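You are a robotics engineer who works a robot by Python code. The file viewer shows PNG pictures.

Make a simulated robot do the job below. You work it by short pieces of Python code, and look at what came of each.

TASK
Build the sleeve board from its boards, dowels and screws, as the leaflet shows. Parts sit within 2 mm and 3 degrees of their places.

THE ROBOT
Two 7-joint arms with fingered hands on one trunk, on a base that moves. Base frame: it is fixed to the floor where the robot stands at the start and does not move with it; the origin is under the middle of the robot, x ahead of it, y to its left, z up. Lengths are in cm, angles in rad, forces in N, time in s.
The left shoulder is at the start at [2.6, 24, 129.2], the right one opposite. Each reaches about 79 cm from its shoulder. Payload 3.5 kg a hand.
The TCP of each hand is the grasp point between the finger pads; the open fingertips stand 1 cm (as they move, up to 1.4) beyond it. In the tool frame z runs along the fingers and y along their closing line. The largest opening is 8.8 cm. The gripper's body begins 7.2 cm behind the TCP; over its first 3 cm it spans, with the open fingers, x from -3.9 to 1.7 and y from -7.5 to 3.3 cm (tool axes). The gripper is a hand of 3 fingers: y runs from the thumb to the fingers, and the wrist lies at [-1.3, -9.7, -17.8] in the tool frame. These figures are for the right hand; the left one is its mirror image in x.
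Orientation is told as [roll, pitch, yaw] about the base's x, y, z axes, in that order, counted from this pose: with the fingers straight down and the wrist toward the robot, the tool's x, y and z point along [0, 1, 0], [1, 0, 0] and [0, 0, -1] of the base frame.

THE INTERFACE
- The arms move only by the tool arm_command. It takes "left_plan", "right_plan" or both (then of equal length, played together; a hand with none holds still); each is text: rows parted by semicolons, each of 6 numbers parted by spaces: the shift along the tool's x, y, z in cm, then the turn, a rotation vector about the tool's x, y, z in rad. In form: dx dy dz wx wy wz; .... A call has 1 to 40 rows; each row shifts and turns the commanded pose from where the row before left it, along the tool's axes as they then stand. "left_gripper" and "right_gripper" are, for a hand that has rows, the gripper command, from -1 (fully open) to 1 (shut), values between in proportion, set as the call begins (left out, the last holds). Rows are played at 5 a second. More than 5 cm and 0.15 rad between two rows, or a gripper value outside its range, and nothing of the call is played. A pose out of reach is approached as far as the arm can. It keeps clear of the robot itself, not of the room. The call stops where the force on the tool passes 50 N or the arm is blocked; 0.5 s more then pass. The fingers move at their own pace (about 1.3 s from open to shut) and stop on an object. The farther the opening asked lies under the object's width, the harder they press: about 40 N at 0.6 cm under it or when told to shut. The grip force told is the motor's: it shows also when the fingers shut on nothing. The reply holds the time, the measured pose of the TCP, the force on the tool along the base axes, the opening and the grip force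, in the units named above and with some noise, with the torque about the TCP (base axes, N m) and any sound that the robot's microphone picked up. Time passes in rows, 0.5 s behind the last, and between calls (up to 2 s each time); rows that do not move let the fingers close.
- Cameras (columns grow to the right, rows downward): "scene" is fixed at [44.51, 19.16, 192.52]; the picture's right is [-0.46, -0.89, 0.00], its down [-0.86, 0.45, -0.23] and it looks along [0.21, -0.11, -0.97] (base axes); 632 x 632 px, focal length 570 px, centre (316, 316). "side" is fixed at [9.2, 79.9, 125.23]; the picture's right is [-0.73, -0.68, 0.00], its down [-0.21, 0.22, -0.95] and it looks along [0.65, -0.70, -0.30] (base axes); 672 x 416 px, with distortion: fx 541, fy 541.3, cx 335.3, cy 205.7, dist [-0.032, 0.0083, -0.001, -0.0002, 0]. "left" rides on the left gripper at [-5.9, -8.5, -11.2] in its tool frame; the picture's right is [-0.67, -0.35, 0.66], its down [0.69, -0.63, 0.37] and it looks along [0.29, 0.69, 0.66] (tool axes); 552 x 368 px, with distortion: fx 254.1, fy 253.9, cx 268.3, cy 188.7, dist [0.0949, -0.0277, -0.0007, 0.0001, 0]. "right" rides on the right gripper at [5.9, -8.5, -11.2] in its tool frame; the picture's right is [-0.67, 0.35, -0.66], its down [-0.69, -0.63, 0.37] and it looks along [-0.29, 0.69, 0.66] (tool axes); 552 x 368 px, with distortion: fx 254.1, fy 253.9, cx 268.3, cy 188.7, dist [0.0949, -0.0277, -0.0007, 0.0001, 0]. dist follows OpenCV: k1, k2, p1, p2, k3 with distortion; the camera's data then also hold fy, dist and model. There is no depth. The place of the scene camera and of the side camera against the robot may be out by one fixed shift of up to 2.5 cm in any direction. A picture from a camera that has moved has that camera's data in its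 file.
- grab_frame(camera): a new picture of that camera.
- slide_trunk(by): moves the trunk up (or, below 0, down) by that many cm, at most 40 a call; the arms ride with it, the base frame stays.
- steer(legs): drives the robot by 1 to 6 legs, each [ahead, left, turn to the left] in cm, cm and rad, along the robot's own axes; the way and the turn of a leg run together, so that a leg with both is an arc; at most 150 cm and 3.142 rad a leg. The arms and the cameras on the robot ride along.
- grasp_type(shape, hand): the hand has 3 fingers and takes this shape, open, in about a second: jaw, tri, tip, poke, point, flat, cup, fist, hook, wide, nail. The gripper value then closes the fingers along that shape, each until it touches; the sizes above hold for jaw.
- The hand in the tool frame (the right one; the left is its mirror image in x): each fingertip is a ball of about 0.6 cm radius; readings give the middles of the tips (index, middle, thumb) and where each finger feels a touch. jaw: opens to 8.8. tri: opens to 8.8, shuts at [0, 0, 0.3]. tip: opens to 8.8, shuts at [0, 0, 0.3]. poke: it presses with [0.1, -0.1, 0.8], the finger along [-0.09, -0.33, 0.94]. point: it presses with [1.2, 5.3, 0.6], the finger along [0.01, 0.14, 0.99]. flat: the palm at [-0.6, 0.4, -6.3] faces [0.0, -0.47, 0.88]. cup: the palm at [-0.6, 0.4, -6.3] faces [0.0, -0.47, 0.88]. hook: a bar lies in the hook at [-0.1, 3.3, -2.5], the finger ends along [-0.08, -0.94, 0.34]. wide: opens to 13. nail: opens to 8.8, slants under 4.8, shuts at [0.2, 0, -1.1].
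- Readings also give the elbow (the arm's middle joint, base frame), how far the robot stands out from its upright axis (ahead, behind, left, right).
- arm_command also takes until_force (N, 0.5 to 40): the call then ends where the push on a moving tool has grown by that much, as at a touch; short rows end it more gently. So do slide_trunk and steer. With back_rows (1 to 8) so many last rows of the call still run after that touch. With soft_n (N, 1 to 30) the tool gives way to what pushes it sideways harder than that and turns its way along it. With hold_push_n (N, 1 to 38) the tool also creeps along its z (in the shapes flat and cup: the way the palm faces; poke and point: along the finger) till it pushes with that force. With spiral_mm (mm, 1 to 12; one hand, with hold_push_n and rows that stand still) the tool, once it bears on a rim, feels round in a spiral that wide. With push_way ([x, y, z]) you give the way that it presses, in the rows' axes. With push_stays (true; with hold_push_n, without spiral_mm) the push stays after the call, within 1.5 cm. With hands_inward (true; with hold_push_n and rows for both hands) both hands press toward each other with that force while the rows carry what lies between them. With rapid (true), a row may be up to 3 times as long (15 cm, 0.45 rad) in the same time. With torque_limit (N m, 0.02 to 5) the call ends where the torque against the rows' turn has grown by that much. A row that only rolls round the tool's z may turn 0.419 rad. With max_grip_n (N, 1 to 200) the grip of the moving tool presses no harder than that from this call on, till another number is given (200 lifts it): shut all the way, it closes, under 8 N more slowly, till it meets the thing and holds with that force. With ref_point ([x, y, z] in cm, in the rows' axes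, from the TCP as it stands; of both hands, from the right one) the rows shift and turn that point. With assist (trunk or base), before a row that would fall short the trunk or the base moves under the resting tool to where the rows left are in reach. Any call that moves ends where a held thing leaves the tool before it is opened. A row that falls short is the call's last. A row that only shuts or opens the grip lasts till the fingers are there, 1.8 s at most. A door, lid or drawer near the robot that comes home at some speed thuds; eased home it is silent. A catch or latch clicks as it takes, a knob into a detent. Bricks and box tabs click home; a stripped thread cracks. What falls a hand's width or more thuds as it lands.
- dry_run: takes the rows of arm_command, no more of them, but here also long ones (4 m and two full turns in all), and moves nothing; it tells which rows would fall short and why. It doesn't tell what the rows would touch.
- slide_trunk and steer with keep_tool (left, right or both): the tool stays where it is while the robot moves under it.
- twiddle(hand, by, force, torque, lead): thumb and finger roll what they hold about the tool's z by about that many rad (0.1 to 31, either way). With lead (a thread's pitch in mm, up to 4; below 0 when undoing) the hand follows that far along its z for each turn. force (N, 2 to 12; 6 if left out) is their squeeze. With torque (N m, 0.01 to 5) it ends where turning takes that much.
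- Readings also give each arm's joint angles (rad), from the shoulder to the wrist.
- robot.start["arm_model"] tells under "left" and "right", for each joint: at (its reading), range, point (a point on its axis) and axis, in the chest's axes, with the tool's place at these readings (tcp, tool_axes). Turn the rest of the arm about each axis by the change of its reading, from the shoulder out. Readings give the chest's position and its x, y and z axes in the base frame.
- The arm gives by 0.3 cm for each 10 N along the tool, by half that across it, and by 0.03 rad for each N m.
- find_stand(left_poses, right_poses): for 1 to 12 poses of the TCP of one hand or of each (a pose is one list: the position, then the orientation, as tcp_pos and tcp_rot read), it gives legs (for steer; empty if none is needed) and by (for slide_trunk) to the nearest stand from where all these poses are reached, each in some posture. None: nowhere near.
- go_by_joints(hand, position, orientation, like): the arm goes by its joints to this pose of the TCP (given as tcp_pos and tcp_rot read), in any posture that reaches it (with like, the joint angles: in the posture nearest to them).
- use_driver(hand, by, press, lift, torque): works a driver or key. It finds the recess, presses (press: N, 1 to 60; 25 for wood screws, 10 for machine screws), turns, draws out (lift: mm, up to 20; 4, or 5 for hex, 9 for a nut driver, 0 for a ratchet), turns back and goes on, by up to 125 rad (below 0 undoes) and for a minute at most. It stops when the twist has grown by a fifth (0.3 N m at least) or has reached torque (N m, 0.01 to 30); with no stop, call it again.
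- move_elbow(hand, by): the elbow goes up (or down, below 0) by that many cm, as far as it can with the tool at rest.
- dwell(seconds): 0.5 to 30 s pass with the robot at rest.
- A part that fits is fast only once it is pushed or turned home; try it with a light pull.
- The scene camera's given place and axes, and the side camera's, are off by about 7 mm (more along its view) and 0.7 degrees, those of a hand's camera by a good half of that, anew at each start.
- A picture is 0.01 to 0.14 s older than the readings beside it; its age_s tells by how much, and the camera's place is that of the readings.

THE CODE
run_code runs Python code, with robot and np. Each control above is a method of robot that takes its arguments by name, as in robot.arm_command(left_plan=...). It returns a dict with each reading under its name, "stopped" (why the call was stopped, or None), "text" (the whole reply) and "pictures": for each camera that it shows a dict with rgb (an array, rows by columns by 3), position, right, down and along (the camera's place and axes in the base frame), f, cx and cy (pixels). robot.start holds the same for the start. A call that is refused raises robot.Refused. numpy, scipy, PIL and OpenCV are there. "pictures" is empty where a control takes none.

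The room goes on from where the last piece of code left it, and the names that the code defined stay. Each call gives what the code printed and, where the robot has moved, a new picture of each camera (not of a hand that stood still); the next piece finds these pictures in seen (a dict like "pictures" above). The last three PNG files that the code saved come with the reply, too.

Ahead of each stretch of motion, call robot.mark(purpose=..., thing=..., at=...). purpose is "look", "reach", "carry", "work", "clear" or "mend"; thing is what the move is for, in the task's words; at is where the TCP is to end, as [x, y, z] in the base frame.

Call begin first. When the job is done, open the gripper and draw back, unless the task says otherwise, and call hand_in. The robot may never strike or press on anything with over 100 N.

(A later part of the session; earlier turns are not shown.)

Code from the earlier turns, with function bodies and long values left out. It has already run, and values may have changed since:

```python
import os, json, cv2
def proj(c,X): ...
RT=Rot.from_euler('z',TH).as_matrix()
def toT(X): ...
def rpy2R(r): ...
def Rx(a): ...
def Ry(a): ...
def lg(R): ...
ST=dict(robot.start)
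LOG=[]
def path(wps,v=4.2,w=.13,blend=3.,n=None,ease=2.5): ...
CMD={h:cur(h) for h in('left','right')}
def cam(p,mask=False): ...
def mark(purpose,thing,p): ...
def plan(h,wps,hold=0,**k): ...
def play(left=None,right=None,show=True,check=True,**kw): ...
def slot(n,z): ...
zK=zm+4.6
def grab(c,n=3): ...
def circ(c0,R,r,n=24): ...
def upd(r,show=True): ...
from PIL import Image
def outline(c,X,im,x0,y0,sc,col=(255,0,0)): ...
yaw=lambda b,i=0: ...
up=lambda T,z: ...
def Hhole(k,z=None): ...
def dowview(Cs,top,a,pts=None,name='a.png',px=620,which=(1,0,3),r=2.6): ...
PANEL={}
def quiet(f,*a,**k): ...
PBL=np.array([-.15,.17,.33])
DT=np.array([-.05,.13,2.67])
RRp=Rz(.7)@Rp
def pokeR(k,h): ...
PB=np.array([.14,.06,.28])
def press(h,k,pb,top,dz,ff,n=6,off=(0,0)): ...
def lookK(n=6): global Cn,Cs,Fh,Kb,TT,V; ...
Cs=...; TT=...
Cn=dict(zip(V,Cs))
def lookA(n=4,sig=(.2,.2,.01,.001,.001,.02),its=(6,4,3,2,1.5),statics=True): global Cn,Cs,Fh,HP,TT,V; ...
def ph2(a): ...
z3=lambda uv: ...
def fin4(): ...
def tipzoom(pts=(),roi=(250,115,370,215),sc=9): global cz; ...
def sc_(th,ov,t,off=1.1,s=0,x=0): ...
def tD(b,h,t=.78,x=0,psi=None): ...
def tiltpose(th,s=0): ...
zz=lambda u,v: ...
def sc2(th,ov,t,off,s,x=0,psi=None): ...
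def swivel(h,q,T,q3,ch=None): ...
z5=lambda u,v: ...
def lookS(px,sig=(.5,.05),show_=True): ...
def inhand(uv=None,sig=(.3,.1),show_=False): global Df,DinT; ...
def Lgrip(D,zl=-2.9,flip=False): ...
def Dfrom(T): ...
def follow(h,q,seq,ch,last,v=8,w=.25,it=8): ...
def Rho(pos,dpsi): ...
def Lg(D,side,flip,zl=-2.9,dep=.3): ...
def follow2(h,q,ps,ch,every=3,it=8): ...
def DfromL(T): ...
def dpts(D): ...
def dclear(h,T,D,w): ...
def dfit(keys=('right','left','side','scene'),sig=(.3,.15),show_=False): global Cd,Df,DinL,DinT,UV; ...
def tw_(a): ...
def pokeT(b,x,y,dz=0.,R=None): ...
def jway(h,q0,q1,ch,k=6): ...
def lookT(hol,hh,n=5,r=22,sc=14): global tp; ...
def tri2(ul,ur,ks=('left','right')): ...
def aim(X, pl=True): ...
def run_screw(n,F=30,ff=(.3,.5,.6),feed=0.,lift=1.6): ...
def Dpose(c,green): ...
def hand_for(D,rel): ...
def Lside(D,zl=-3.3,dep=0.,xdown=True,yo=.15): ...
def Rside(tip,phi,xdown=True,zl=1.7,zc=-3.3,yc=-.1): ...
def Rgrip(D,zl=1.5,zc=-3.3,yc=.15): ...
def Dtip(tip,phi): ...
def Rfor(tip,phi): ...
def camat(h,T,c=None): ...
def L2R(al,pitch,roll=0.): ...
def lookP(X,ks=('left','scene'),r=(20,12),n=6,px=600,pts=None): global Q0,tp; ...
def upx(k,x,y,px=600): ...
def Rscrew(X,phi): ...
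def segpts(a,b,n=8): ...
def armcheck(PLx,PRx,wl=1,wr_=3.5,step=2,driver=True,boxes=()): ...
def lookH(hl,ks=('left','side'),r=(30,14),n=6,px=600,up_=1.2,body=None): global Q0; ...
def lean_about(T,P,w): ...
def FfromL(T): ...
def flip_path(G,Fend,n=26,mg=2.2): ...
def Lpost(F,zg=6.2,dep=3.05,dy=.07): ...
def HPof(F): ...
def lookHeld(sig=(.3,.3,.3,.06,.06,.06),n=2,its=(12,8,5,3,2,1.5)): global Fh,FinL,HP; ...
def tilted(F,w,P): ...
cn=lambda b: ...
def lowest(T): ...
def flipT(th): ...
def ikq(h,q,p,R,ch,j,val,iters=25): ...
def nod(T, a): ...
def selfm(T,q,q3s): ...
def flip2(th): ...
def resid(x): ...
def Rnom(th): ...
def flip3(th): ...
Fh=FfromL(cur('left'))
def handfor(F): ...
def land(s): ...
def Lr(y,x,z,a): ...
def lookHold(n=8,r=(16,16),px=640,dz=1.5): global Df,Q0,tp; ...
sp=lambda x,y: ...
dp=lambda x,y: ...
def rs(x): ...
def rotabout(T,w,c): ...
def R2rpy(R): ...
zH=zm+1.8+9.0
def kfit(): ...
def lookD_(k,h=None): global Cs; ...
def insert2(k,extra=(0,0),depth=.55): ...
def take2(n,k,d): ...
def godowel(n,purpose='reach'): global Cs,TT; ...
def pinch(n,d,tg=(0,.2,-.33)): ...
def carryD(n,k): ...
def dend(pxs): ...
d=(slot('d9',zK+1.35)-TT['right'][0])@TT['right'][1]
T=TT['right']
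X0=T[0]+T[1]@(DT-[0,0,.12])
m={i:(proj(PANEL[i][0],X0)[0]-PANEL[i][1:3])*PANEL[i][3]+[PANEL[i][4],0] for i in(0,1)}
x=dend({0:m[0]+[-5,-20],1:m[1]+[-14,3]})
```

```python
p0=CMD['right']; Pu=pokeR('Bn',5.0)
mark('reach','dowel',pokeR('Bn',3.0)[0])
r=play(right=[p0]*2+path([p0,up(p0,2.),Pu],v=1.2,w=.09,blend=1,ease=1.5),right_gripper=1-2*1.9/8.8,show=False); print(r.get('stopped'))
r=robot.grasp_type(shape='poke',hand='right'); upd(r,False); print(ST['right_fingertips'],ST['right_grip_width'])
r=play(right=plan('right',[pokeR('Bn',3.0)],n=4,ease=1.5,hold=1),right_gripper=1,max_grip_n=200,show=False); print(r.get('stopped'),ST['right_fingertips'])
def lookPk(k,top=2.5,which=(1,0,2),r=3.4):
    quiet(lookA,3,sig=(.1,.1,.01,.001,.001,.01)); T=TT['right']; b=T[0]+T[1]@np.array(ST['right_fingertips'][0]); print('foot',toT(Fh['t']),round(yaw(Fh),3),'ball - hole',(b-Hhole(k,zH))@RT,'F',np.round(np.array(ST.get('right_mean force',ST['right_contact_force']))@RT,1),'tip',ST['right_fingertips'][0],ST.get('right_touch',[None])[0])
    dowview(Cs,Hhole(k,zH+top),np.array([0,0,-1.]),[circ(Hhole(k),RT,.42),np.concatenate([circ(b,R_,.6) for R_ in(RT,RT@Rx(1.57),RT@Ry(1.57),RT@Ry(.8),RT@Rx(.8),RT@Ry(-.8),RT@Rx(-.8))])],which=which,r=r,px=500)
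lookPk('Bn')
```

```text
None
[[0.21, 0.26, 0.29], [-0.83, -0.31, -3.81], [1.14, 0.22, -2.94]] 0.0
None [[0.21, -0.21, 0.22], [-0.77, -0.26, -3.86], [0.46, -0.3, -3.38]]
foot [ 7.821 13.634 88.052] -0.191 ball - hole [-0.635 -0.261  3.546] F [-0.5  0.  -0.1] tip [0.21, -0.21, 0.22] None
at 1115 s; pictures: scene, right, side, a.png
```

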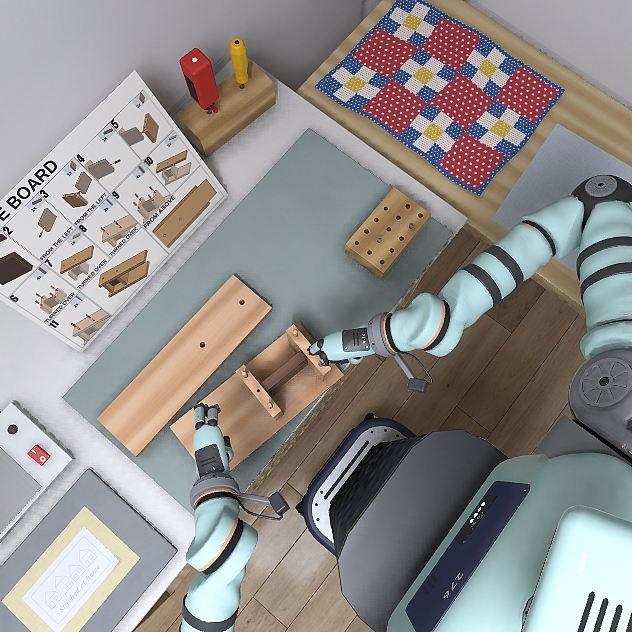

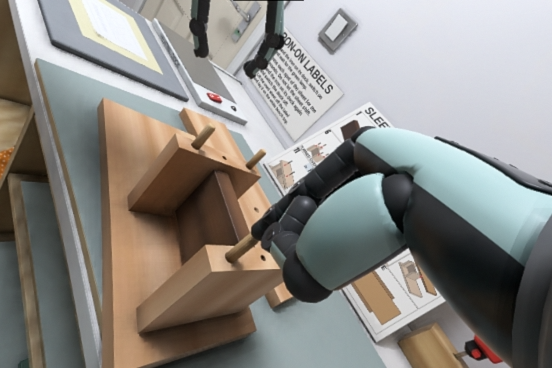

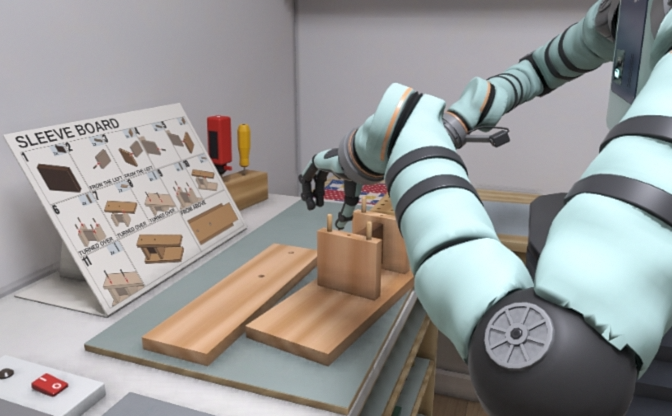

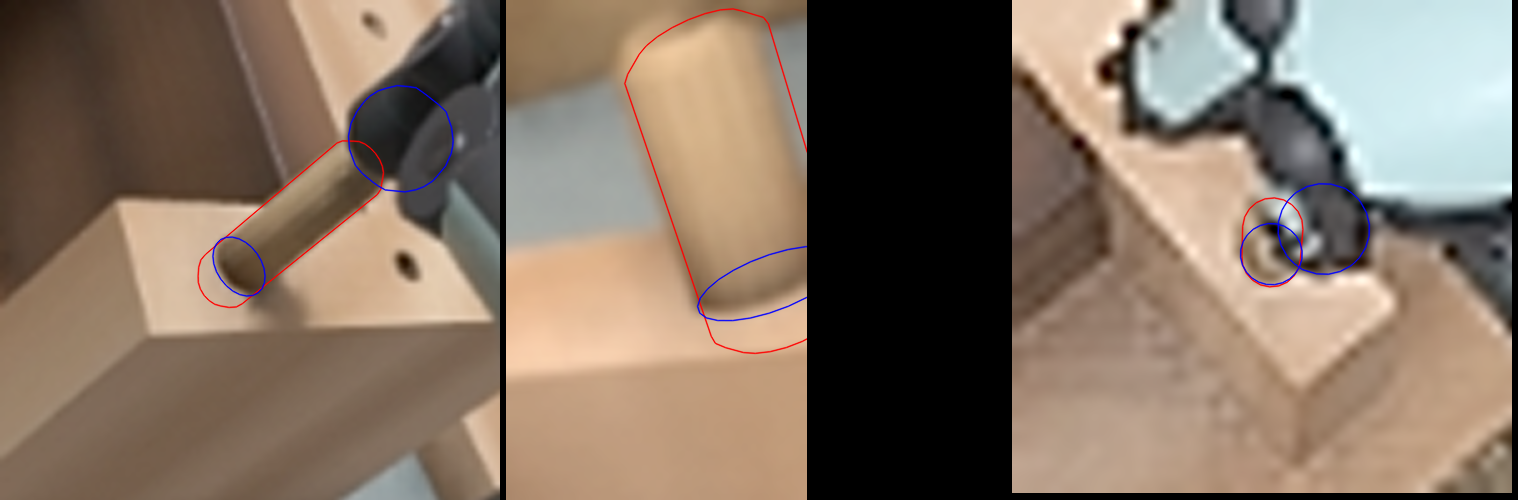

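```python
PBr=np.array([.21,-.15,.22])
press('right','Bn',PBr,2.5,1.7,(.55,.15),n=5,off=(0,.05))
lookPk('Bn',top=2.0)
```

```text
None
foot [ 7.828 13.633 88.048] -0.191 ball - hole [0.828 0.407 1.388] F [ 0.9  0.6 -0.7] tip [0.16, 0.2, 0.31] [0.26, -0.33, 0.1]
at 1117 s; pictures: scene, right, side, a.png
```

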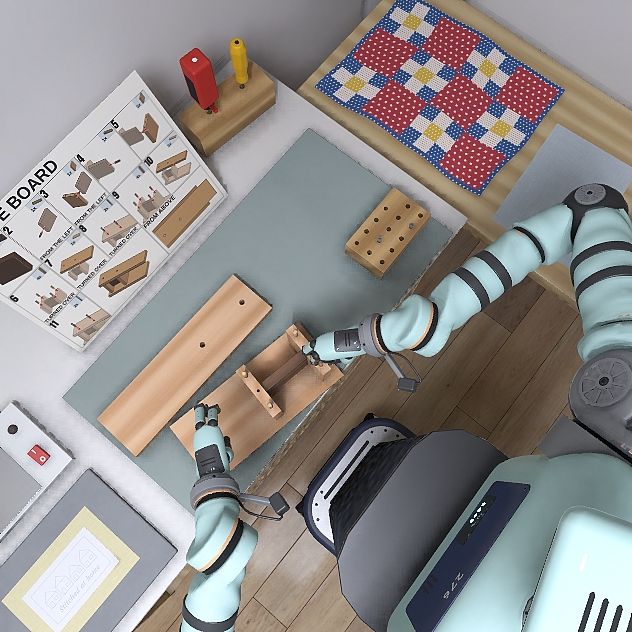

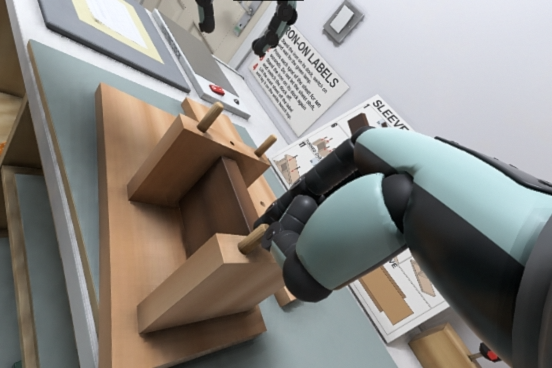

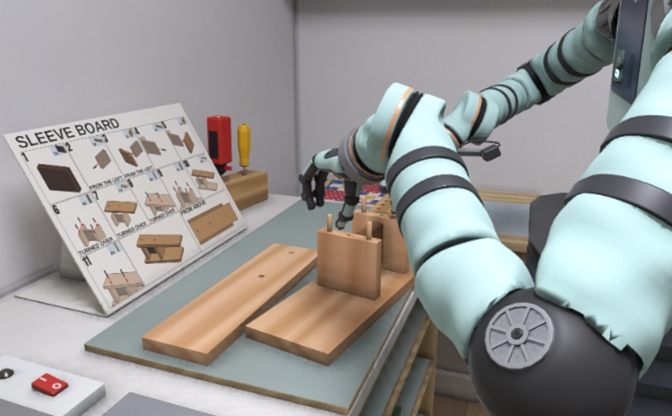

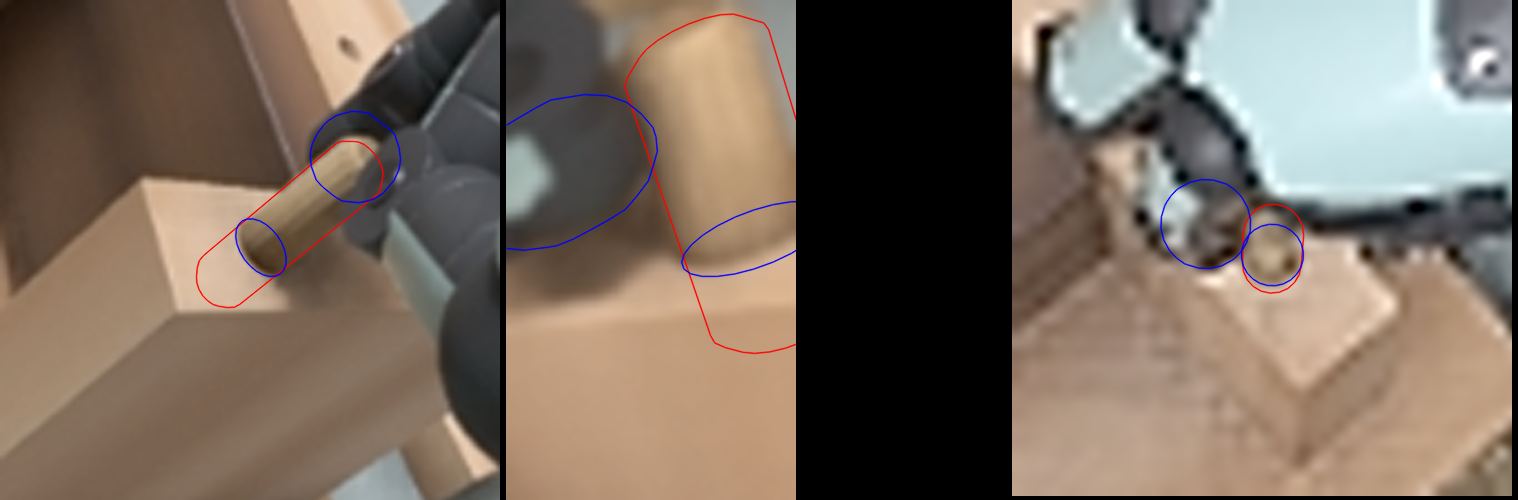

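```python
PBr=np.array([.2,-.12,.24])
def hover(k,top,purpose='reach',lift=None,gap=.25,off=(0,0)):
    T=TT['right']; p0=CMD['right']; e=Hhole(k,zH+top+.6+gap)-(T[0]+T[1]@PBr)+RT@np.r_[off,0]; P=(p0[0]+e,p0[1])
    return p0,P
p0,P=hover('Bn',2.05)
mark('mend','dowel',P[0])
r=play(right=[(p0[0]+[0,0,.9],p0[1]),(p0[0]+[0,0,1.6]+(P[0]-p0[0])*[.1,.1,0],p0[1]),(P[0]+[0,0,.2]-(P[0]-p0[0])*[.2,.2,0],p0[1]),P,P],check=False,show=False)
lookPk('Bn',top=2.05)
```

```text
foot [ 7.823 13.632 88.045] -0.191 ball - hole [ 0.186 -0.008  3.221] F [-0.  -0.3  0.4] tip [0.17, 0.02, 0.19] None
at 1118 s; pictures: scene, right, side, a.png
```

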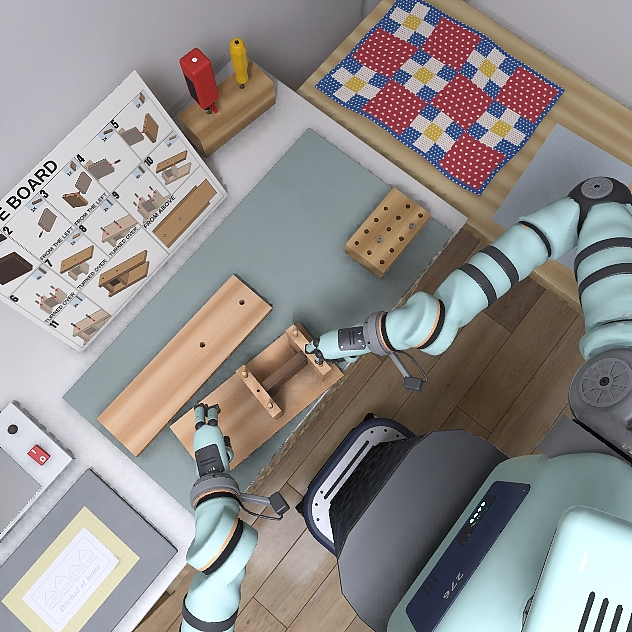

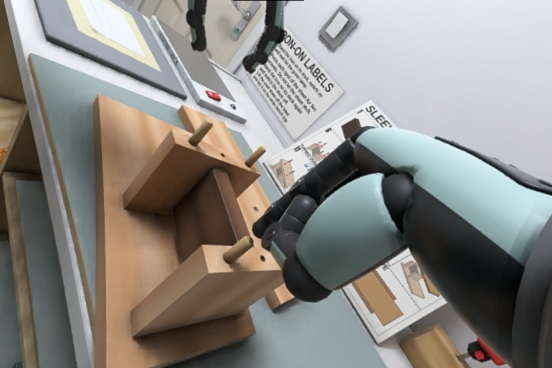

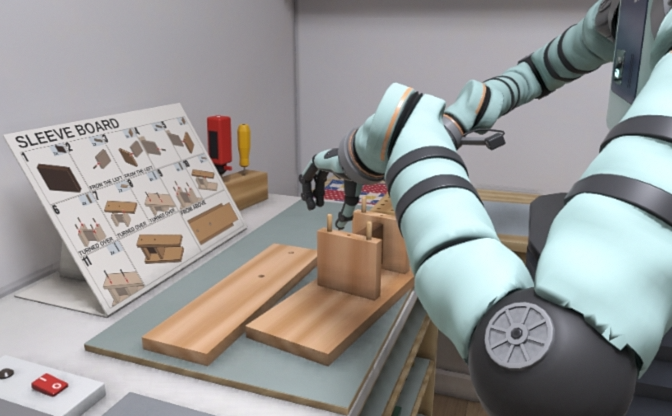

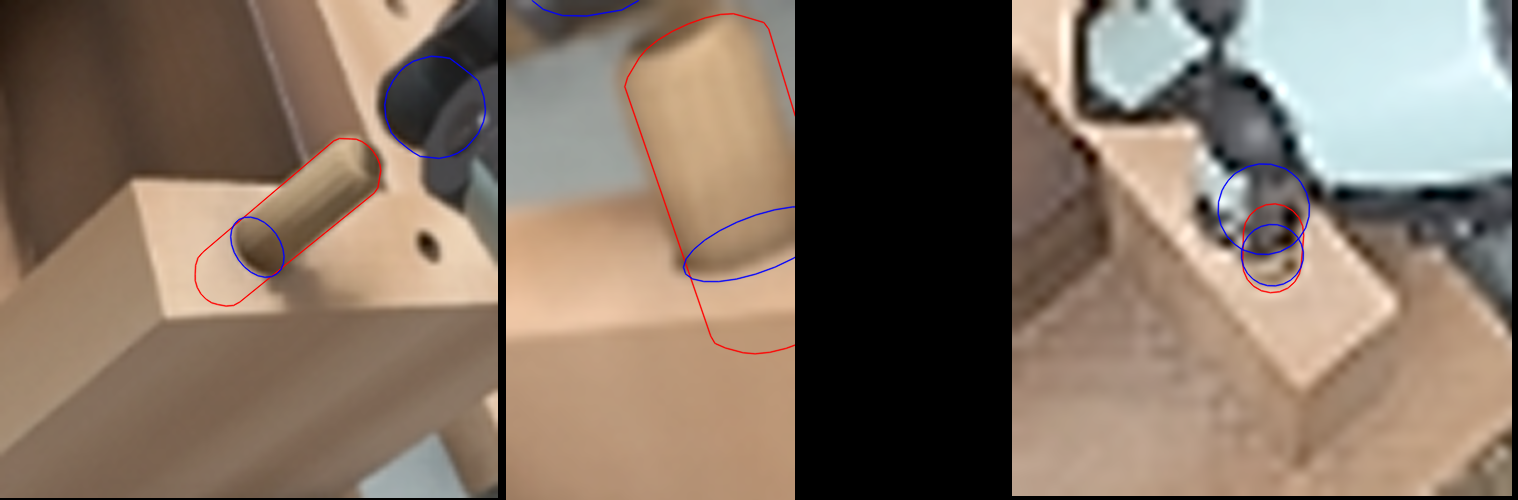

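```python
PBr=np.array([.15,.1,.24])
def press3(k,top,dz,ff=(.4,.1),n=8,off=(0,0),hold=2):
    T=TT['right']; e=Hhole(k,zH+top+.6)-(T[0]+T[1]@PBr)+RT@np.r_[off,0]; p0=CMD['right']; P=(p0[0]+e,p0[1]); print('shift',e@RT)
    pr=[(p0[0]+e*[1,1,.3],P[1]),(p0[0]+e*[1,1,.75],P[1])]
    for i in range(1,n+1): z=dz*i/n; pr.append((P[0]+RT@np.r_[np.array(ff)*np.clip((z-.4)/1.6,0,1),-z],P[1]))
    mark('work','dowel',pr[-1][0]); r=play(right=pr+[pr[-1]]*hold,check=False,show=False); print(r.get('stopped'),[l for l in r['text'].split('\n') if 'heard' in l or 'sound' in l])
press3('Bn',2.05,2.6,off=(0,.03))
lookPk('Bn',top=1.15)
```

```text
shift [-0.267 -0.008 -0.549]
None []
foot [ 7.992 13.428 88.045] -0.17 ball - hole [-0.405  0.644  0.484] F [-3.   0.3 16.5] tip [0.24, 0.05, 0.27] [-0.11, 0.25, 0.7]
at 1121 s; pictures: scene, right, side, a.png
```

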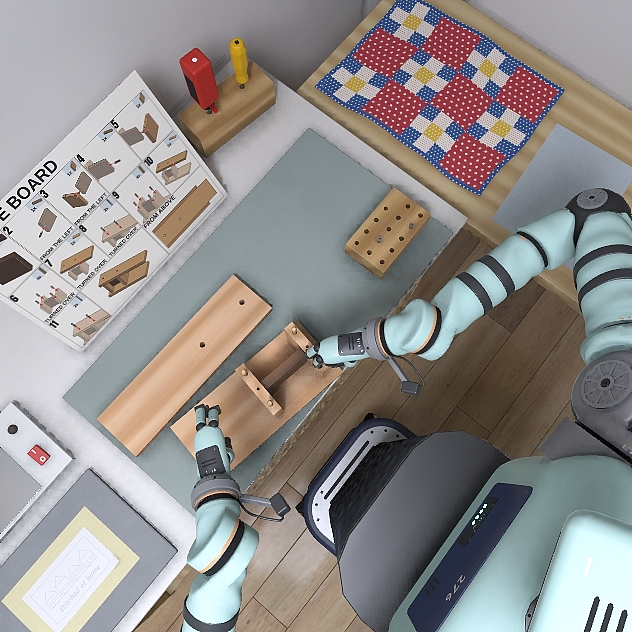

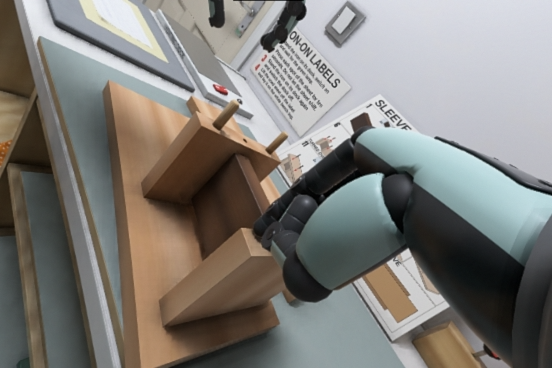

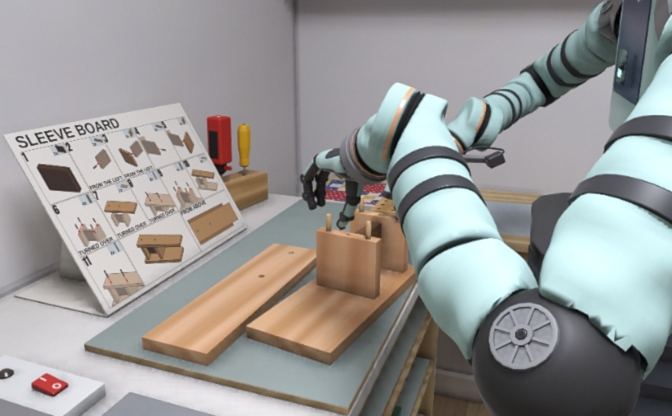

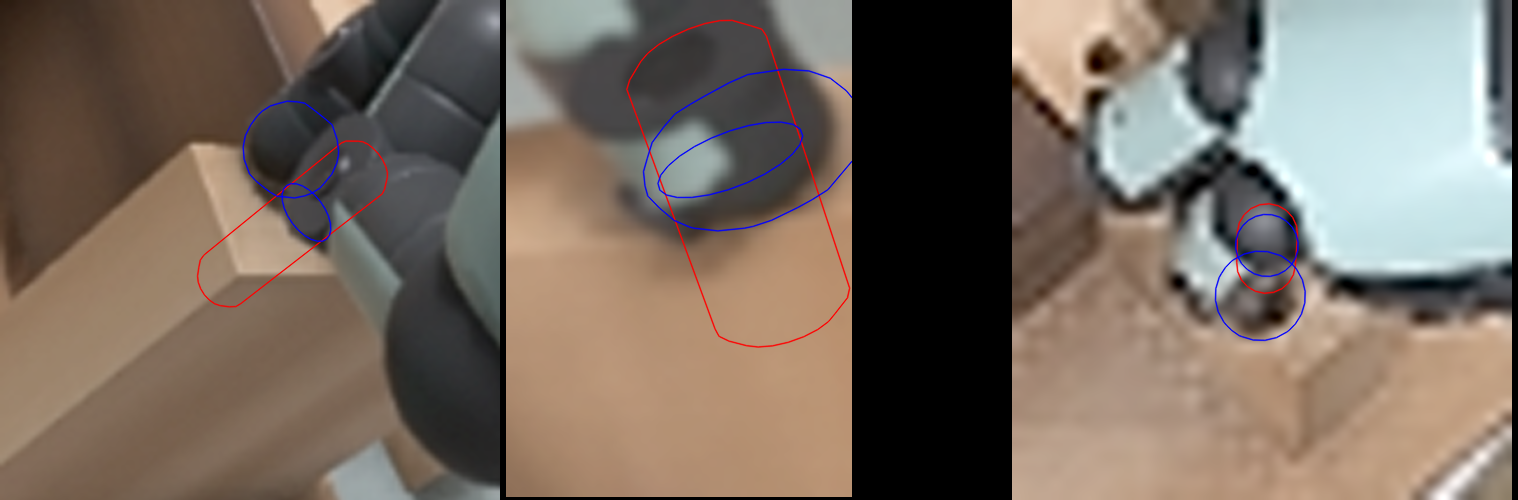

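```python
for l in LOG[-4:]:
    print(l['clock'],'L',np.round(toT(np.array(l['left_tcp_pos'])),2),'R',np.round(toT(np.array(l['right_tcp_pos'])),2),np.round(lg(rpy2R(l['right_tcp_rot'])@RRp.T)@RT,3),'chest',np.round(toT(np.array(l['chest position'])),2),np.round(np.array(l['chest axes'])[2]@RT,4))
print('cmd',toT(CMD['right'][0]),'true',toT(TT['right'][0]))
# all earlier loaded pokes: chest tilt against load
for i,l in enumerate(LOG):
    F=np.array(l['right_contact_force'])@RT; FL=np.array(l['left_contact_force'])@RT
    if l['right_shape']=='poke' and (F[2]>12 or (i+1<len(LOG) and (np.array(LOG[i+1]['right_contact_force']))[2]>12)):
        x_,y_,a=l['robot x, y, heading']; print(i,np.round(toT(np.array(l['right_tcp_pos'])),2),np.round(F),np.round(FL),np.round(toT(np.array(l['chest position'])),2),np.round(np.array(l['chest axes'])[2]@RT,4),np.round(lg(rpy2R(l['right_tcp_rot'])@RRp.T)@RT,3))
```

```text
1115.2 L [  7.87  20.1  103.94] R [  1.86   1.92 101.82] [ 0.001  0.002 -0.003] chest [-35.08  11.93 129.09] [ 0.024 -0.     1.   ]
1117.3 L [  7.85  20.11 103.95] R [ 3.04  2.45 99.5 ] [-0.     0.001 -0.004] chest [-35.09  11.94 129.09] [ 0.023 -0.     1.   ]
1118.5 L [  7.86  20.09 103.95] R [  2.35   1.92 101.31] [-0.     0.001 -0.004] chest [-35.08  11.92 129.09] [ 0.024 -0.     1.   ]
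1121.3 L [  7.63  20.3  104.04] R [ 2.21  2.24 98.71] [ 0.004 -0.006  0.   ] chest [-35.42  11.78 129.22] [0.021 0.    1.   ]
cmd [ 2.92   2.396 97.982] true [ 2.331  2.379 98.612]
33 [ 6.57 -8.03 99.55] [-1. -1.  0.] [0. 0. 3.] [-36.86  -0.8  129.03] [ 0.024 -0.     1.   ] [-0.008 -0.002 -0.701]
34 [ 6.68 -8.01 98.92] [-0.  1. 13.] [2. 0. 2.] [-37.04  -0.78 129.12] [0.023 0.    1.   ] [-0.003 -0.004 -0.7  ]
35 [ 6.62 -8.02 98.12] [ 3. -2.  4.] [-3.  1.  2.] [-36.87  -0.77 128.96] [0.024 0.    1.   ] [ 0.002 -0.002 -0.705]
36 [ 6.46 -7.86 97.49] [ 2.  0. 32.] [ 0. -1.  0.] [-37.2   -0.65 129.17] [0.022 0.    1.   ] [ 0.012 -0.016 -0.705]
37 [ 6.41 -7.97 97.26] [ 2. -2. 38.] [ 0. -1. -1.] [-37.34  -0.79 128.92] [0.021 0.    1.   ] [ 0.014 -0.015 -0.704]
113 [  7.88   0.76 101.44] [-1.  0.  2.] [0. 1. 0.] [-36.9   -0.71 128.85] [0.025 0.001 1.   ] [-0.005  0.    -0.002]
114 [ 7.92  0.83 99.65] [ 1. -0. 36.] [ 1.  0. -1.] [-37.29  -0.7  129.01] [0.021 0.001 1.   ] [ 0.008 -0.01  -0.004]
115 [ 7.84  0.82 99.6 ] [-3. -2. 37.] [-0. -0.  0.] [-37.42  -0.7  129.  ] [0.02 0.   1.  ] [ 0.013 -0.012 -0.001]
116 [ 7.85  0.75 99.49] [-2. -2. 41.] [ 0. -0.  0.] [-37.46  -0.7  129.  ] [0.02 0.   1.  ] [ 0.014 -0.014 -0.002]
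117 [ 7.76  0.77 99.24] [-2. -2. 47.] [ 0. -1. -0.] [-37.55  -0.8  128.9 ] [0.019 0.    1.   ] [ 0.019 -0.018  0.   ]
147 [  8.9   -8.88 103.15] [0. 0. 1.] [-0.  1.  1.] [-36.96  -0.7  128.78] [0.025 0.    1.   ] [ 0.002  0.002 -0.607]
148 [  7.86   0.48 100.44] [ 6. -7. 23.] [-2.  5.  0.] [-37.08  -0.57 128.96] [0.023 0.001 1.   ] [ 0.006 -0.012 -0.609]
183 [ 1.47  0.44 99.85] [-0.  0.  1.] [-0. -1. 15.] [-36.95  -0.93 128.9 ] [ 0.023 -0.     1.   ] [-0.    -0.005 -0.004]
184 [ 1.42  0.55 96.89] [-2.  3. 14.] [-2. -6. 13.] [-37.22  -0.79 128.87] [ 0.022 -0.     1.   ] [ 0.008 -0.009 -0.002]
185 [  8.02  -0.35 100.37] [-0. -0.  0.] [-1. -3. 15.] [-36.97  -0.88 128.88] [ 0.023 -0.001  1.   ] [ 0.003 -0.001 -0.   ]
186 [ 8.53 -0.27 98.68] [-3. -2. 28.] [-1. -2. 12.] [-37.45  -0.77 128.99] [ 0.02  -0.001  1.   ] [ 0.014 -0.013  0.   ]
187 [ 8.9   0.06 97.94] [ 4.  3. 43.] [-1. -6. 12.] [-37.48  -0.72 129.  ] [ 0.02  -0.001  1.   ] [ 0.016 -0.018  0.001]
188 [ 1.67  0.22 99.13] [-0. -0.  0.] [-3. -3. 13.] [-37.03  -0.83 128.88] [ 0.023 -0.001  1.   ] [ 0.003 -0.003 -0.003]
189 [ 2.02  0.44 97.86] [ 0. -1. 38.] [-1. -3. 12.] [-37.39  -0.78 128.95] [ 0.02  -0.001  1.   ] [ 0.015 -0.012 -0.   ]
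222 [  7.88   1.01 102.22] [ 1. -0. -0.] [-0. -0. -0.] [-34.9   -9.39 128.66] [0.026 0.001 1.   ] [-0.003 -0.002 -0.004]
223 [ 8.02  0.29 98.86] [-5.  0. 33.] [-2.  3. 26.] [-35.79  -9.66 128.89] [ 0.018 -0.001  1.   ] [ 0.015 -0.018  0.   ]
224 [ 7.96  0.32 98.6 ] [-5. -1. 43.] [-4.  5. 44.] [-36.15  -9.67 128.89] [ 0.014 -0.002  1.   ] [ 0.022 -0.024  0.003]
225 [ 5.   -0.45 98.71] [-6. -4. 40.] [ 1.  6. 35.] [-35.92  -9.73 128.79] [ 0.017 -0.001  1.   ] [ 0.019 -0.019  0.002]
226 [10.87 -0.73 98.71] [-2. -2. 42.] [-1.  4. 34.] [-35.97  -9.73 128.84] [ 0.016 -0.001  1.   ] [ 0.02  -0.024  0.002]
410 [  2.35   1.92 101.31] [-0. -0.  0.] [0. 0. 0.] [-35.08  11.92 129.09] [ 0.024 -0.     1.   ] [-0.     0.001 -0.004]
411 [ 2.21  2.24 98.71] [-4. -1. 18.] [ 1.  1. -1.] [-35.42  11.78 129.22] [0.021 0.    1.   ] [ 0.004 -0.006  0.   ]
at 1121 s; pictures: none, as the robot has not moved
```

```python
D_={'left':[],'right':[]}
for i,l in enumerate(LOG):
    for h in('left','right'):
        if l[h+'_shape']=='poke' and l.get(h+'_touch') and l[h+'_touch'][0] is not None and l[h+'_contact_force'][2]>10:
            R=rpy2R(l[h+'_tcp_rot']); t=np.array(l[h+'_fingertips'][0]); c=np.array(l[h+'_touch'][0]); s=np.array([-1 if h=='left' else 1,1,1])
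            D_[h].append(np.r_[t*s,c*s,(R.T@[0,0,-1])*s]); 
            if h=='right': print(i,np.round(l[h+'_contact_force'][2]),t,c,np.round(R.T@[0,0,-1],2))
for h in D_: A=np.array(D_[h]); print(h,len(A),np.round(np.median(A,0),2),np.round(A.std(0),2))
A=np.array([l['right_fingertips'][0] for l in LOG if l['right_shape']=='poke' and abs(l['right_contact_force'][2])<3]); print('free',np.round(np.median(A,0),2),np.round(A.std(0),2),len(A))
c=cam(grab('left',8)); im=c['rgb'][20:130,470:552]; Image.fromarray(cv2.resize(np.clip(im*1.4,0,255).astype(np.uint8),None,fx=7,fy=7,interpolation=cv2.INTER_CUBIC)).save('a.png')
c=cam(grab('right',8)); im=c['rgb'][170:290,220:340].astype(float); Image.fromarray(cv2.resize((np.clip(im/200,0,1)**.55*255).astype(np.uint8),None,fx=7,fy=7,interpolation=cv2.INTER_CUBIC)).save('k.png')
```

```text
34 13.0 [0.17 0.14 0.34] [ 0.13 -0.01  0.58] [-0.09 -0.33  0.94]
36 32.0 [0.15 0.21 0.35] [0.21 0.21 0.22] [-0.1  -0.35  0.93]
37 38.0 [0.21 0.04 0.17] [0.23 0.06 0.16] [-0.1  -0.35  0.93]
114 36.0 [0.26 0.11 0.33] [0.16 0.04 0.53] [-0.09 -0.34  0.94]
115 37.0 [0.05 0.32 0.3 ] [0.04 0.14 0.47] [-0.09 -0.35  0.93]
116 41.0 [0.05 0.32 0.3 ] [0.04 0.3  0.52] [-0.09 -0.35  0.93]
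117 47.0 [0.05 0.35 0.38] [0.12 0.27 0.57] [-0.09 -0.35  0.93]
148 23.0 [ 0.5  -0.22  0.16] [0.33 0.   0.81] [-0.09 -0.34  0.94]
184 14.0 [ 0.12 -0.22  0.24] [0.16 0.06 0.77] [-0.09 -0.34  0.94]
186 28.0 [0.25 0.02 0.15] [-0.25  0.06  0.82] [-0.09 -0.35  0.93]
187 43.0 [ 0.28 -0.54  0.04] [-0.11 -0.4   0.57] [-0.09 -0.35  0.93]
189 38.0 [ 0.19 -0.03  0.17] [ 0.24 -0.13  0.42] [-0.09 -0.35  0.93]
223 33.0 [0.18 0.19 0.28] [0.19 0.51 0.76] [-0.09 -0.35  0.93]
224 43.0 [0.26 0.13 0.31] [0.   0.47 0.77] [-0.09 -0.36  0.93]
225 40.0 [0.26 0.13 0.31] [0.08 0.33 0.85] [-0.09 -0.36  0.93]
226 42.0 [0.15 0.31 0.28] [-0.05  0.59  0.85] [-0.09 -0.36  0.93]
411 18.0 [0.24 0.05 0.27] [-0.11  0.25  0.7 ] [-0.09 -0.34  0.94]
left 46 [ 0.22 -0.01  0.22  0.04  0.18  0.76 -0.09 -0.35  0.93] [0.08 0.38 0.17 0.12 0.47 0.14 0.   0.02 0.01]
right 17 [ 0.19  0.13  0.28  0.12  0.14  0.58 -0.09 -0.35  0.93] [0.11 0.23 0.09 0.15 0.24 0.2  0.   0.01 0.  ]
free [0.16 0.01 0.23] [0.04 0.2  0.07] 39
at 1121 s; pictures: a.png, k.png
```

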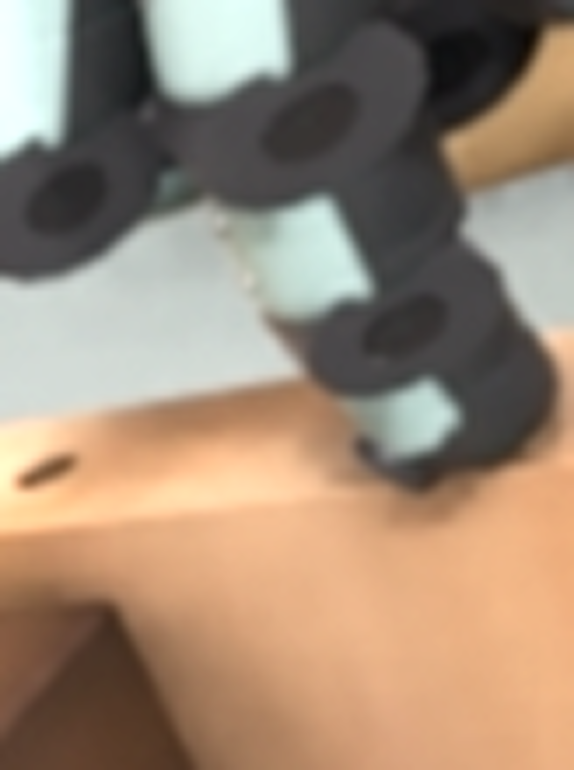

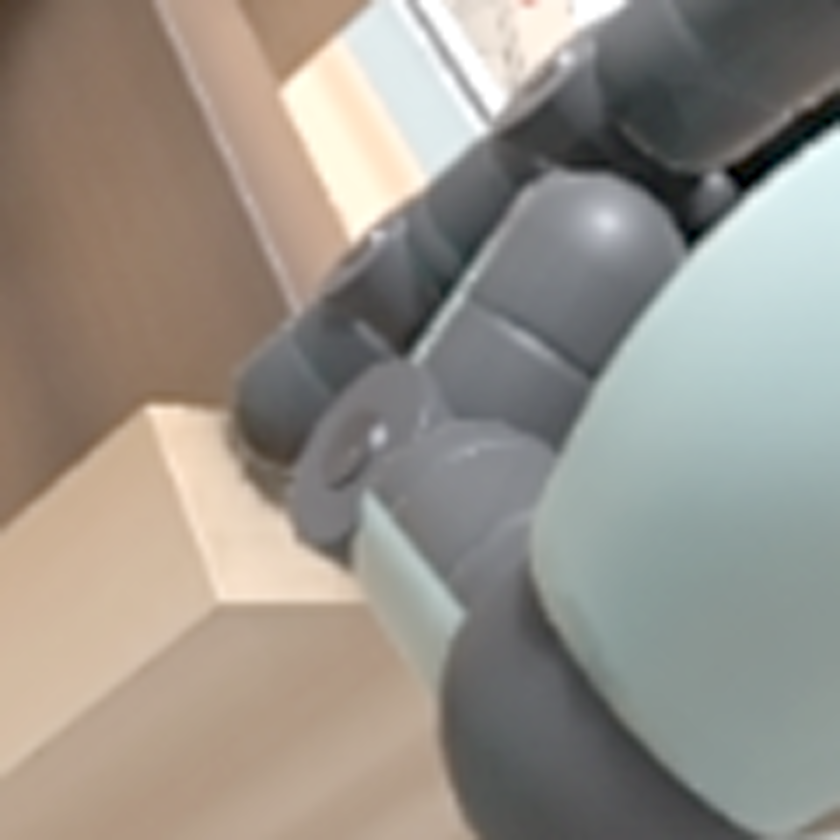

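```python
PBr=np.array([.16,.04,.23])
def lookPk(k,top=2.5,which=(1,0,2),r=2.2):
    quiet(lookA,5,sig=(.1,.1,.01,.001,.001,.01)); T=TT['right']; b=T[0]+T[1]@PBr; print('foot',toT(Fh['t']),round(yaw(Fh),3),'ball - hole',(b-Hhole(k,zH))@RT,'F',np.round(np.array(ST.get('right_mean force',ST['right_contact_force']))@RT,1),'tip',ST['right_fingertips'][0],ST.get('right_touch',[None])[0])
    dowview(Cs,Hhole(k,zH+top-2.2+.3),np.array([0,0,1.]),[circ(Hhole(k),RT,.42),np.r_[circ(Hhole(k,zH),RT,.4),circ(Hhole(k,zH+top-.1),RT,.4),circ(Hhole(k,zH+top),RT,.3)],np.concatenate([circ(b,R_,.6) for R_ in(RT,RT@Rx(1.57),RT@Ry(1.57),RT@Ry(.8),RT@Rx(.8),RT@Ry(-.8),RT@Rx(-.8))])],which=which,r=r,px=500)
def dv(k,top,b,which=('right','left','scene'),r=1.9,px=520):
    out=[]
    for nm in which:
        c=Cn[nm]; X=Hhole(k,zH+top); uv=proj(c,X)[0]; rr=max(int(r*c['fx']/np.linalg.norm(X-c['t'])*1.15),10); x0,y0=int(uv[0]-rr),int(uv[1]-rr); sc=px/(2*rr)
        im=np.pad(c['rgb'],((200,200),(200,200),(0,0)))[y0+200:y0+200+2*rr,x0+200:x0+200+2*rr].astype(float); o=cv2.resize((np.clip(im/235,0,1)**.65*255).astype(np.uint8),(px,px),interpolation=cv2.INTER_CUBIC)
        outline(c,np.r_[circ(Hhole(k,zH),RT,.4),circ(Hhole(k,zH+top-.1),RT,.4),circ(X,RT,.3)],o,x0,y0,sc)
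        outline(c,np.concatenate([circ(b,R_,.6) for R_ in(RT,RT@Rx(1.57),RT@Ry(1.57),RT@Ry(.8),RT@Rx(.8),RT@Ry(-.8),RT@Rx(-.8))]),o,x0,y0,sc,(0,0,255)); out.append(o)
    Image.fromarray(np.concatenate(out,1)).save('a.png')
def lookPk(k,top=2.5,which=('right','left','scene')):
    quiet(lookA,5,sig=(.1,.1,.01,.001,.001,.01)); T=TT['right']; b=T[0]+T[1]@PBr; print('foot',toT(Fh['t']),round(yaw(Fh),3),'ball - hole',(b-Hhole(k,zH))@RT,'F',np.round(np.array(ST.get('right_mean force',ST['right_contact_force']))@RT,1),'tip',ST['right_fingertips'][0],ST.get('right_touch',[None])[0]); dv(k,top,b,which)
p0=CMD['right']; offc=RT@[-.3,-.15,.15]; P=(Hhole('Bn',zH+1.9+.6+.2)-RRp@PBr-offc,p0[1]); e=P[0]-p0[0]; print(e@RT)
mark('mend','dowel',P[0])
r=play(right=[(p0[0]+e*[0,0,.3],p0[1]),(p0[0]+e*[0,0,.7],p0[1]),(p0[0]+e*[.3,.3,1.05],p0[1]),(p0[0]+e*[.9,.9,1.03],p0[1]),P,P],check=False,show=False)
lookPk('Bn',top=1.9)
```

```text
[ 0.08  -0.432  2.67 ]
foot [ 8.001 13.423 88.044] -0.169 ball - hole [-0.061 -0.04   2.52 ] F [-0.5 -0.6  0.1] tip [0.23, 0.12, 0.31] None
at 1123 s; pictures: scene, right, side, a.png
```

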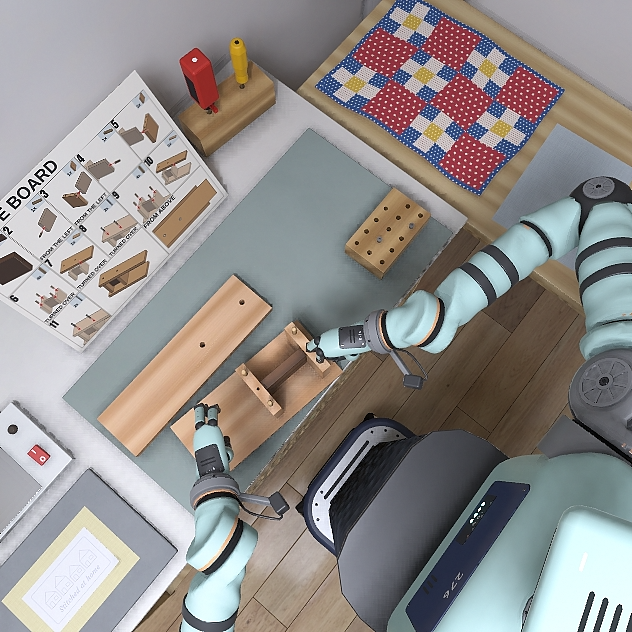

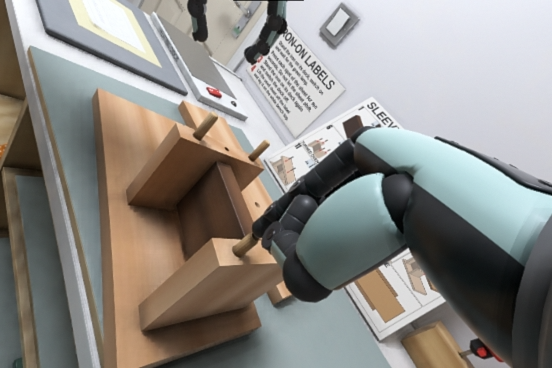

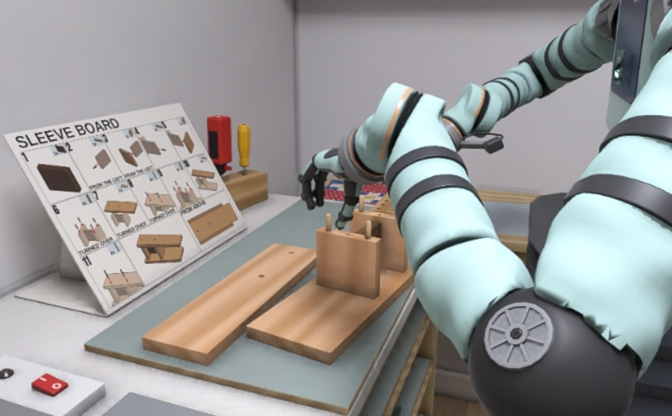

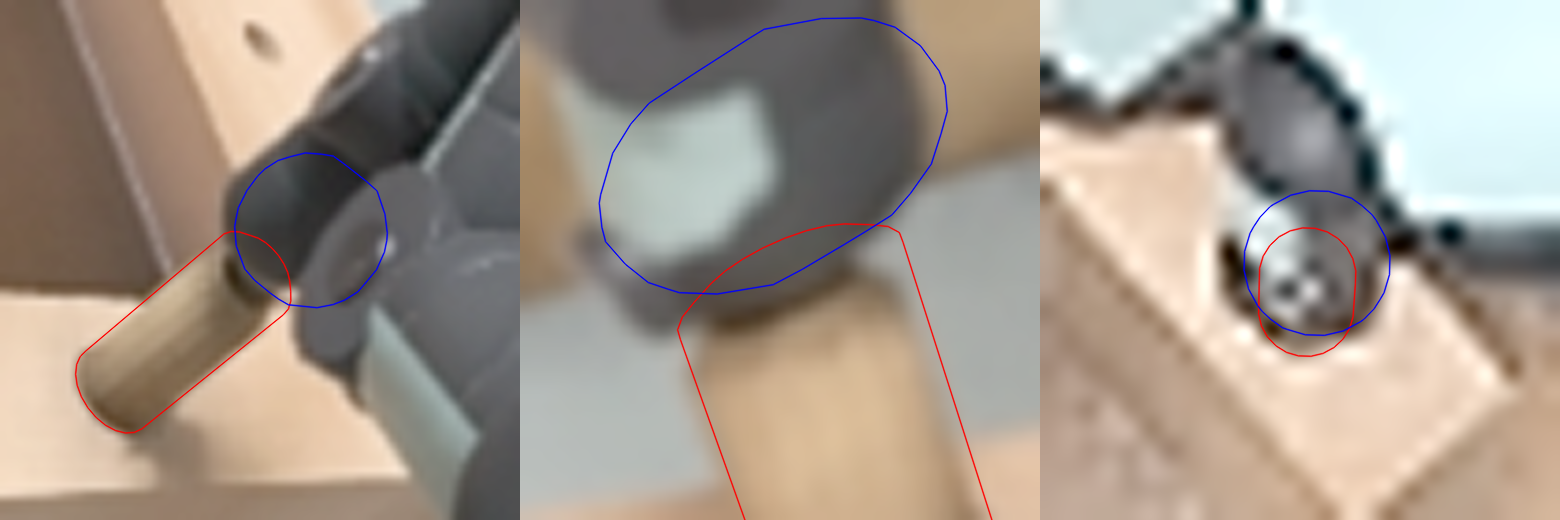

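```python
def push(dz,ff=(.45,-.12),step=.24,sh=(0,0),hold=2,z0=.25):
    p0=CMD['right']; P=(p0[0]+RT@np.r_[sh,0],p0[1]); n=int(np.ceil(dz/step)); pr=[P] if np.linalg.norm(sh)>.03 else []
    for i in range(1,n+1): z=dz*i/n; pr.append((P[0]+RT@np.r_[np.array(ff)*np.clip((z-z0)/1.6,0,1),-z],P[1]))
    mark('work','dowel',pr[-1][0]); r=play(right=pr+[pr[-1]]*hold,check=False,show=False); print(r.get('stopped'),[l for l in r['text'].split('\n') if 'heard' in l or 'sound' in l])
push(2.45)
lookPk('Bn',top=1.15)
```

```text
None []
foot [ 7.999 13.419 88.043] -0.169 ball - hole [0.138 0.058 1.52 ] F [-1.9 -0.  36.4] tip [0.13, -0.01, 0.38] [0.21, -0.07, 0.5]
at 1126 s; pictures: scene, right, left, side, a.png
```

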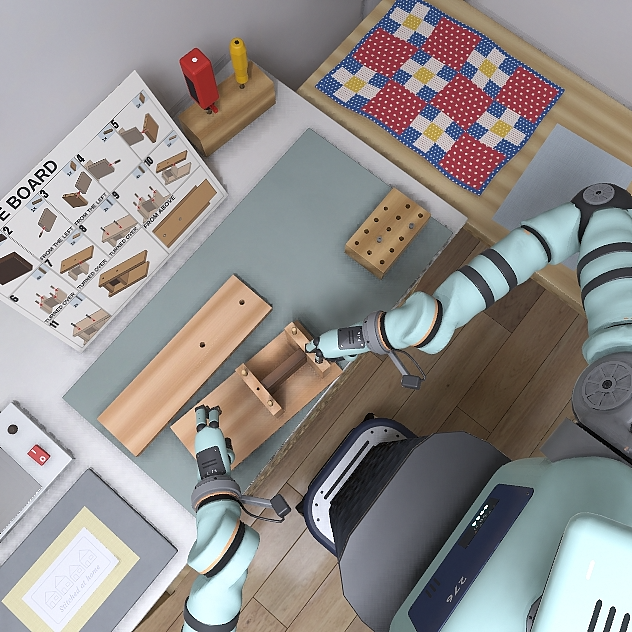

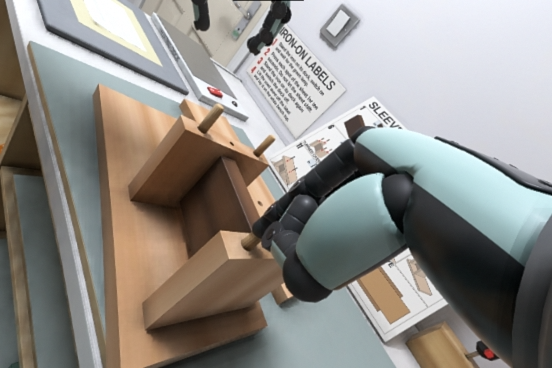

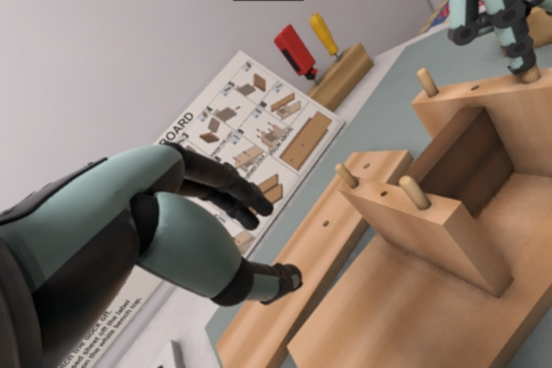

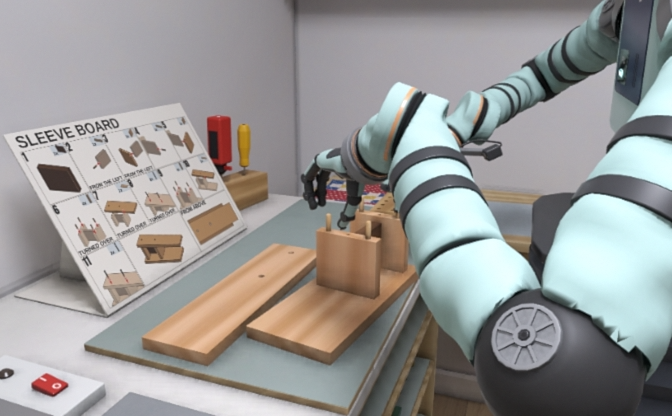

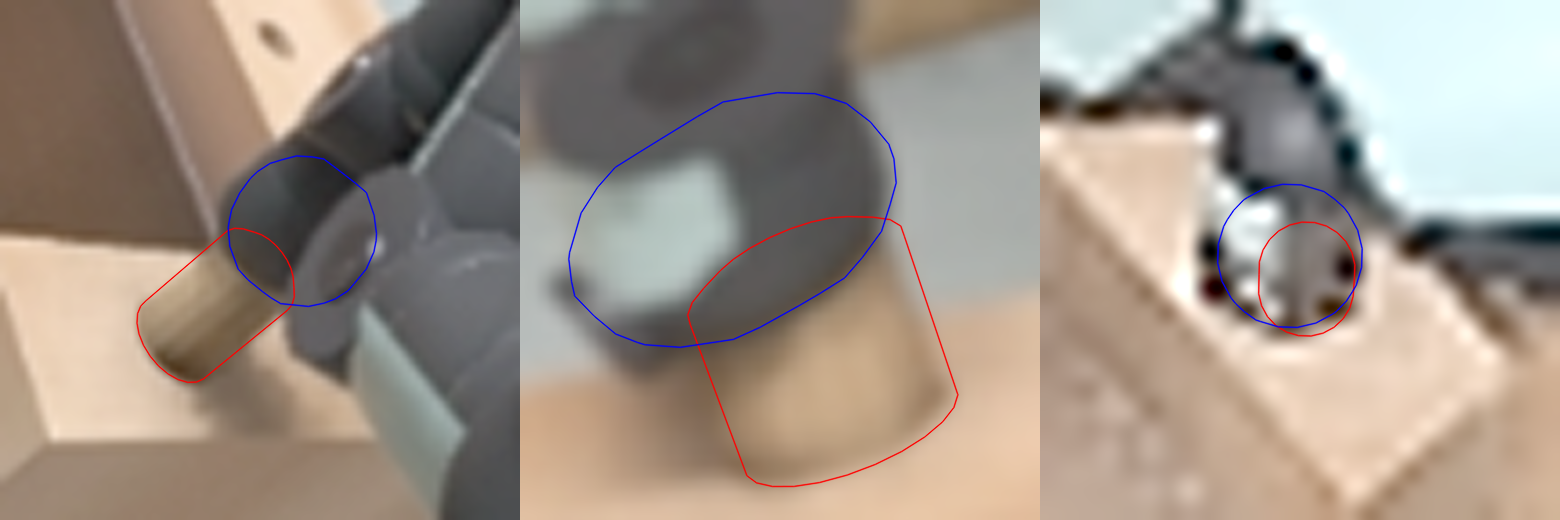

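```python
PBr=np.array([.16,.13,.23]); offc=RT@[-.36,-.19,-.03]
def hop(k,top=2.5,gap=.2,ffb=(.45,-.12),high=1.2,unload=1.75):
    p0=CMD['right']; U=(p0[0]+RT@np.r_[-np.array(ffb),unload],p0[1]); P=(Hhole(k,zH+top+.6+gap)-RRp@PBr-offc,RRp); zt=P[0][2]+high
    pr=[(p0[0]+(U[0]-p0[0])*s,p0[1]) for s in(.25,.6)]+path([(p0[0]+(U[0]-p0[0])*.6,p0[1]),U,(np.r_[U[0][:2],zt-.3],RRp),(np.r_[P[0][:2],zt],RRp),P],v=2.2,blend=1.,ease=2.5)+[P]
    mark('reach','dowel',P[0]); r=play(right=pr,show=False); print(r.get('stopped'),len(pr)); lookPk(k,top=top)
hop('Bf')
```

```text
None 11
foot [ 7.997 13.43  88.045] -0.17 ball - hole [0.079 0.137 3.326] F [1.  0.6 0. ] tip [0.17, -0.29, 0.23] None
at 1128 s; pictures: scene, right, left, side, a.png
```

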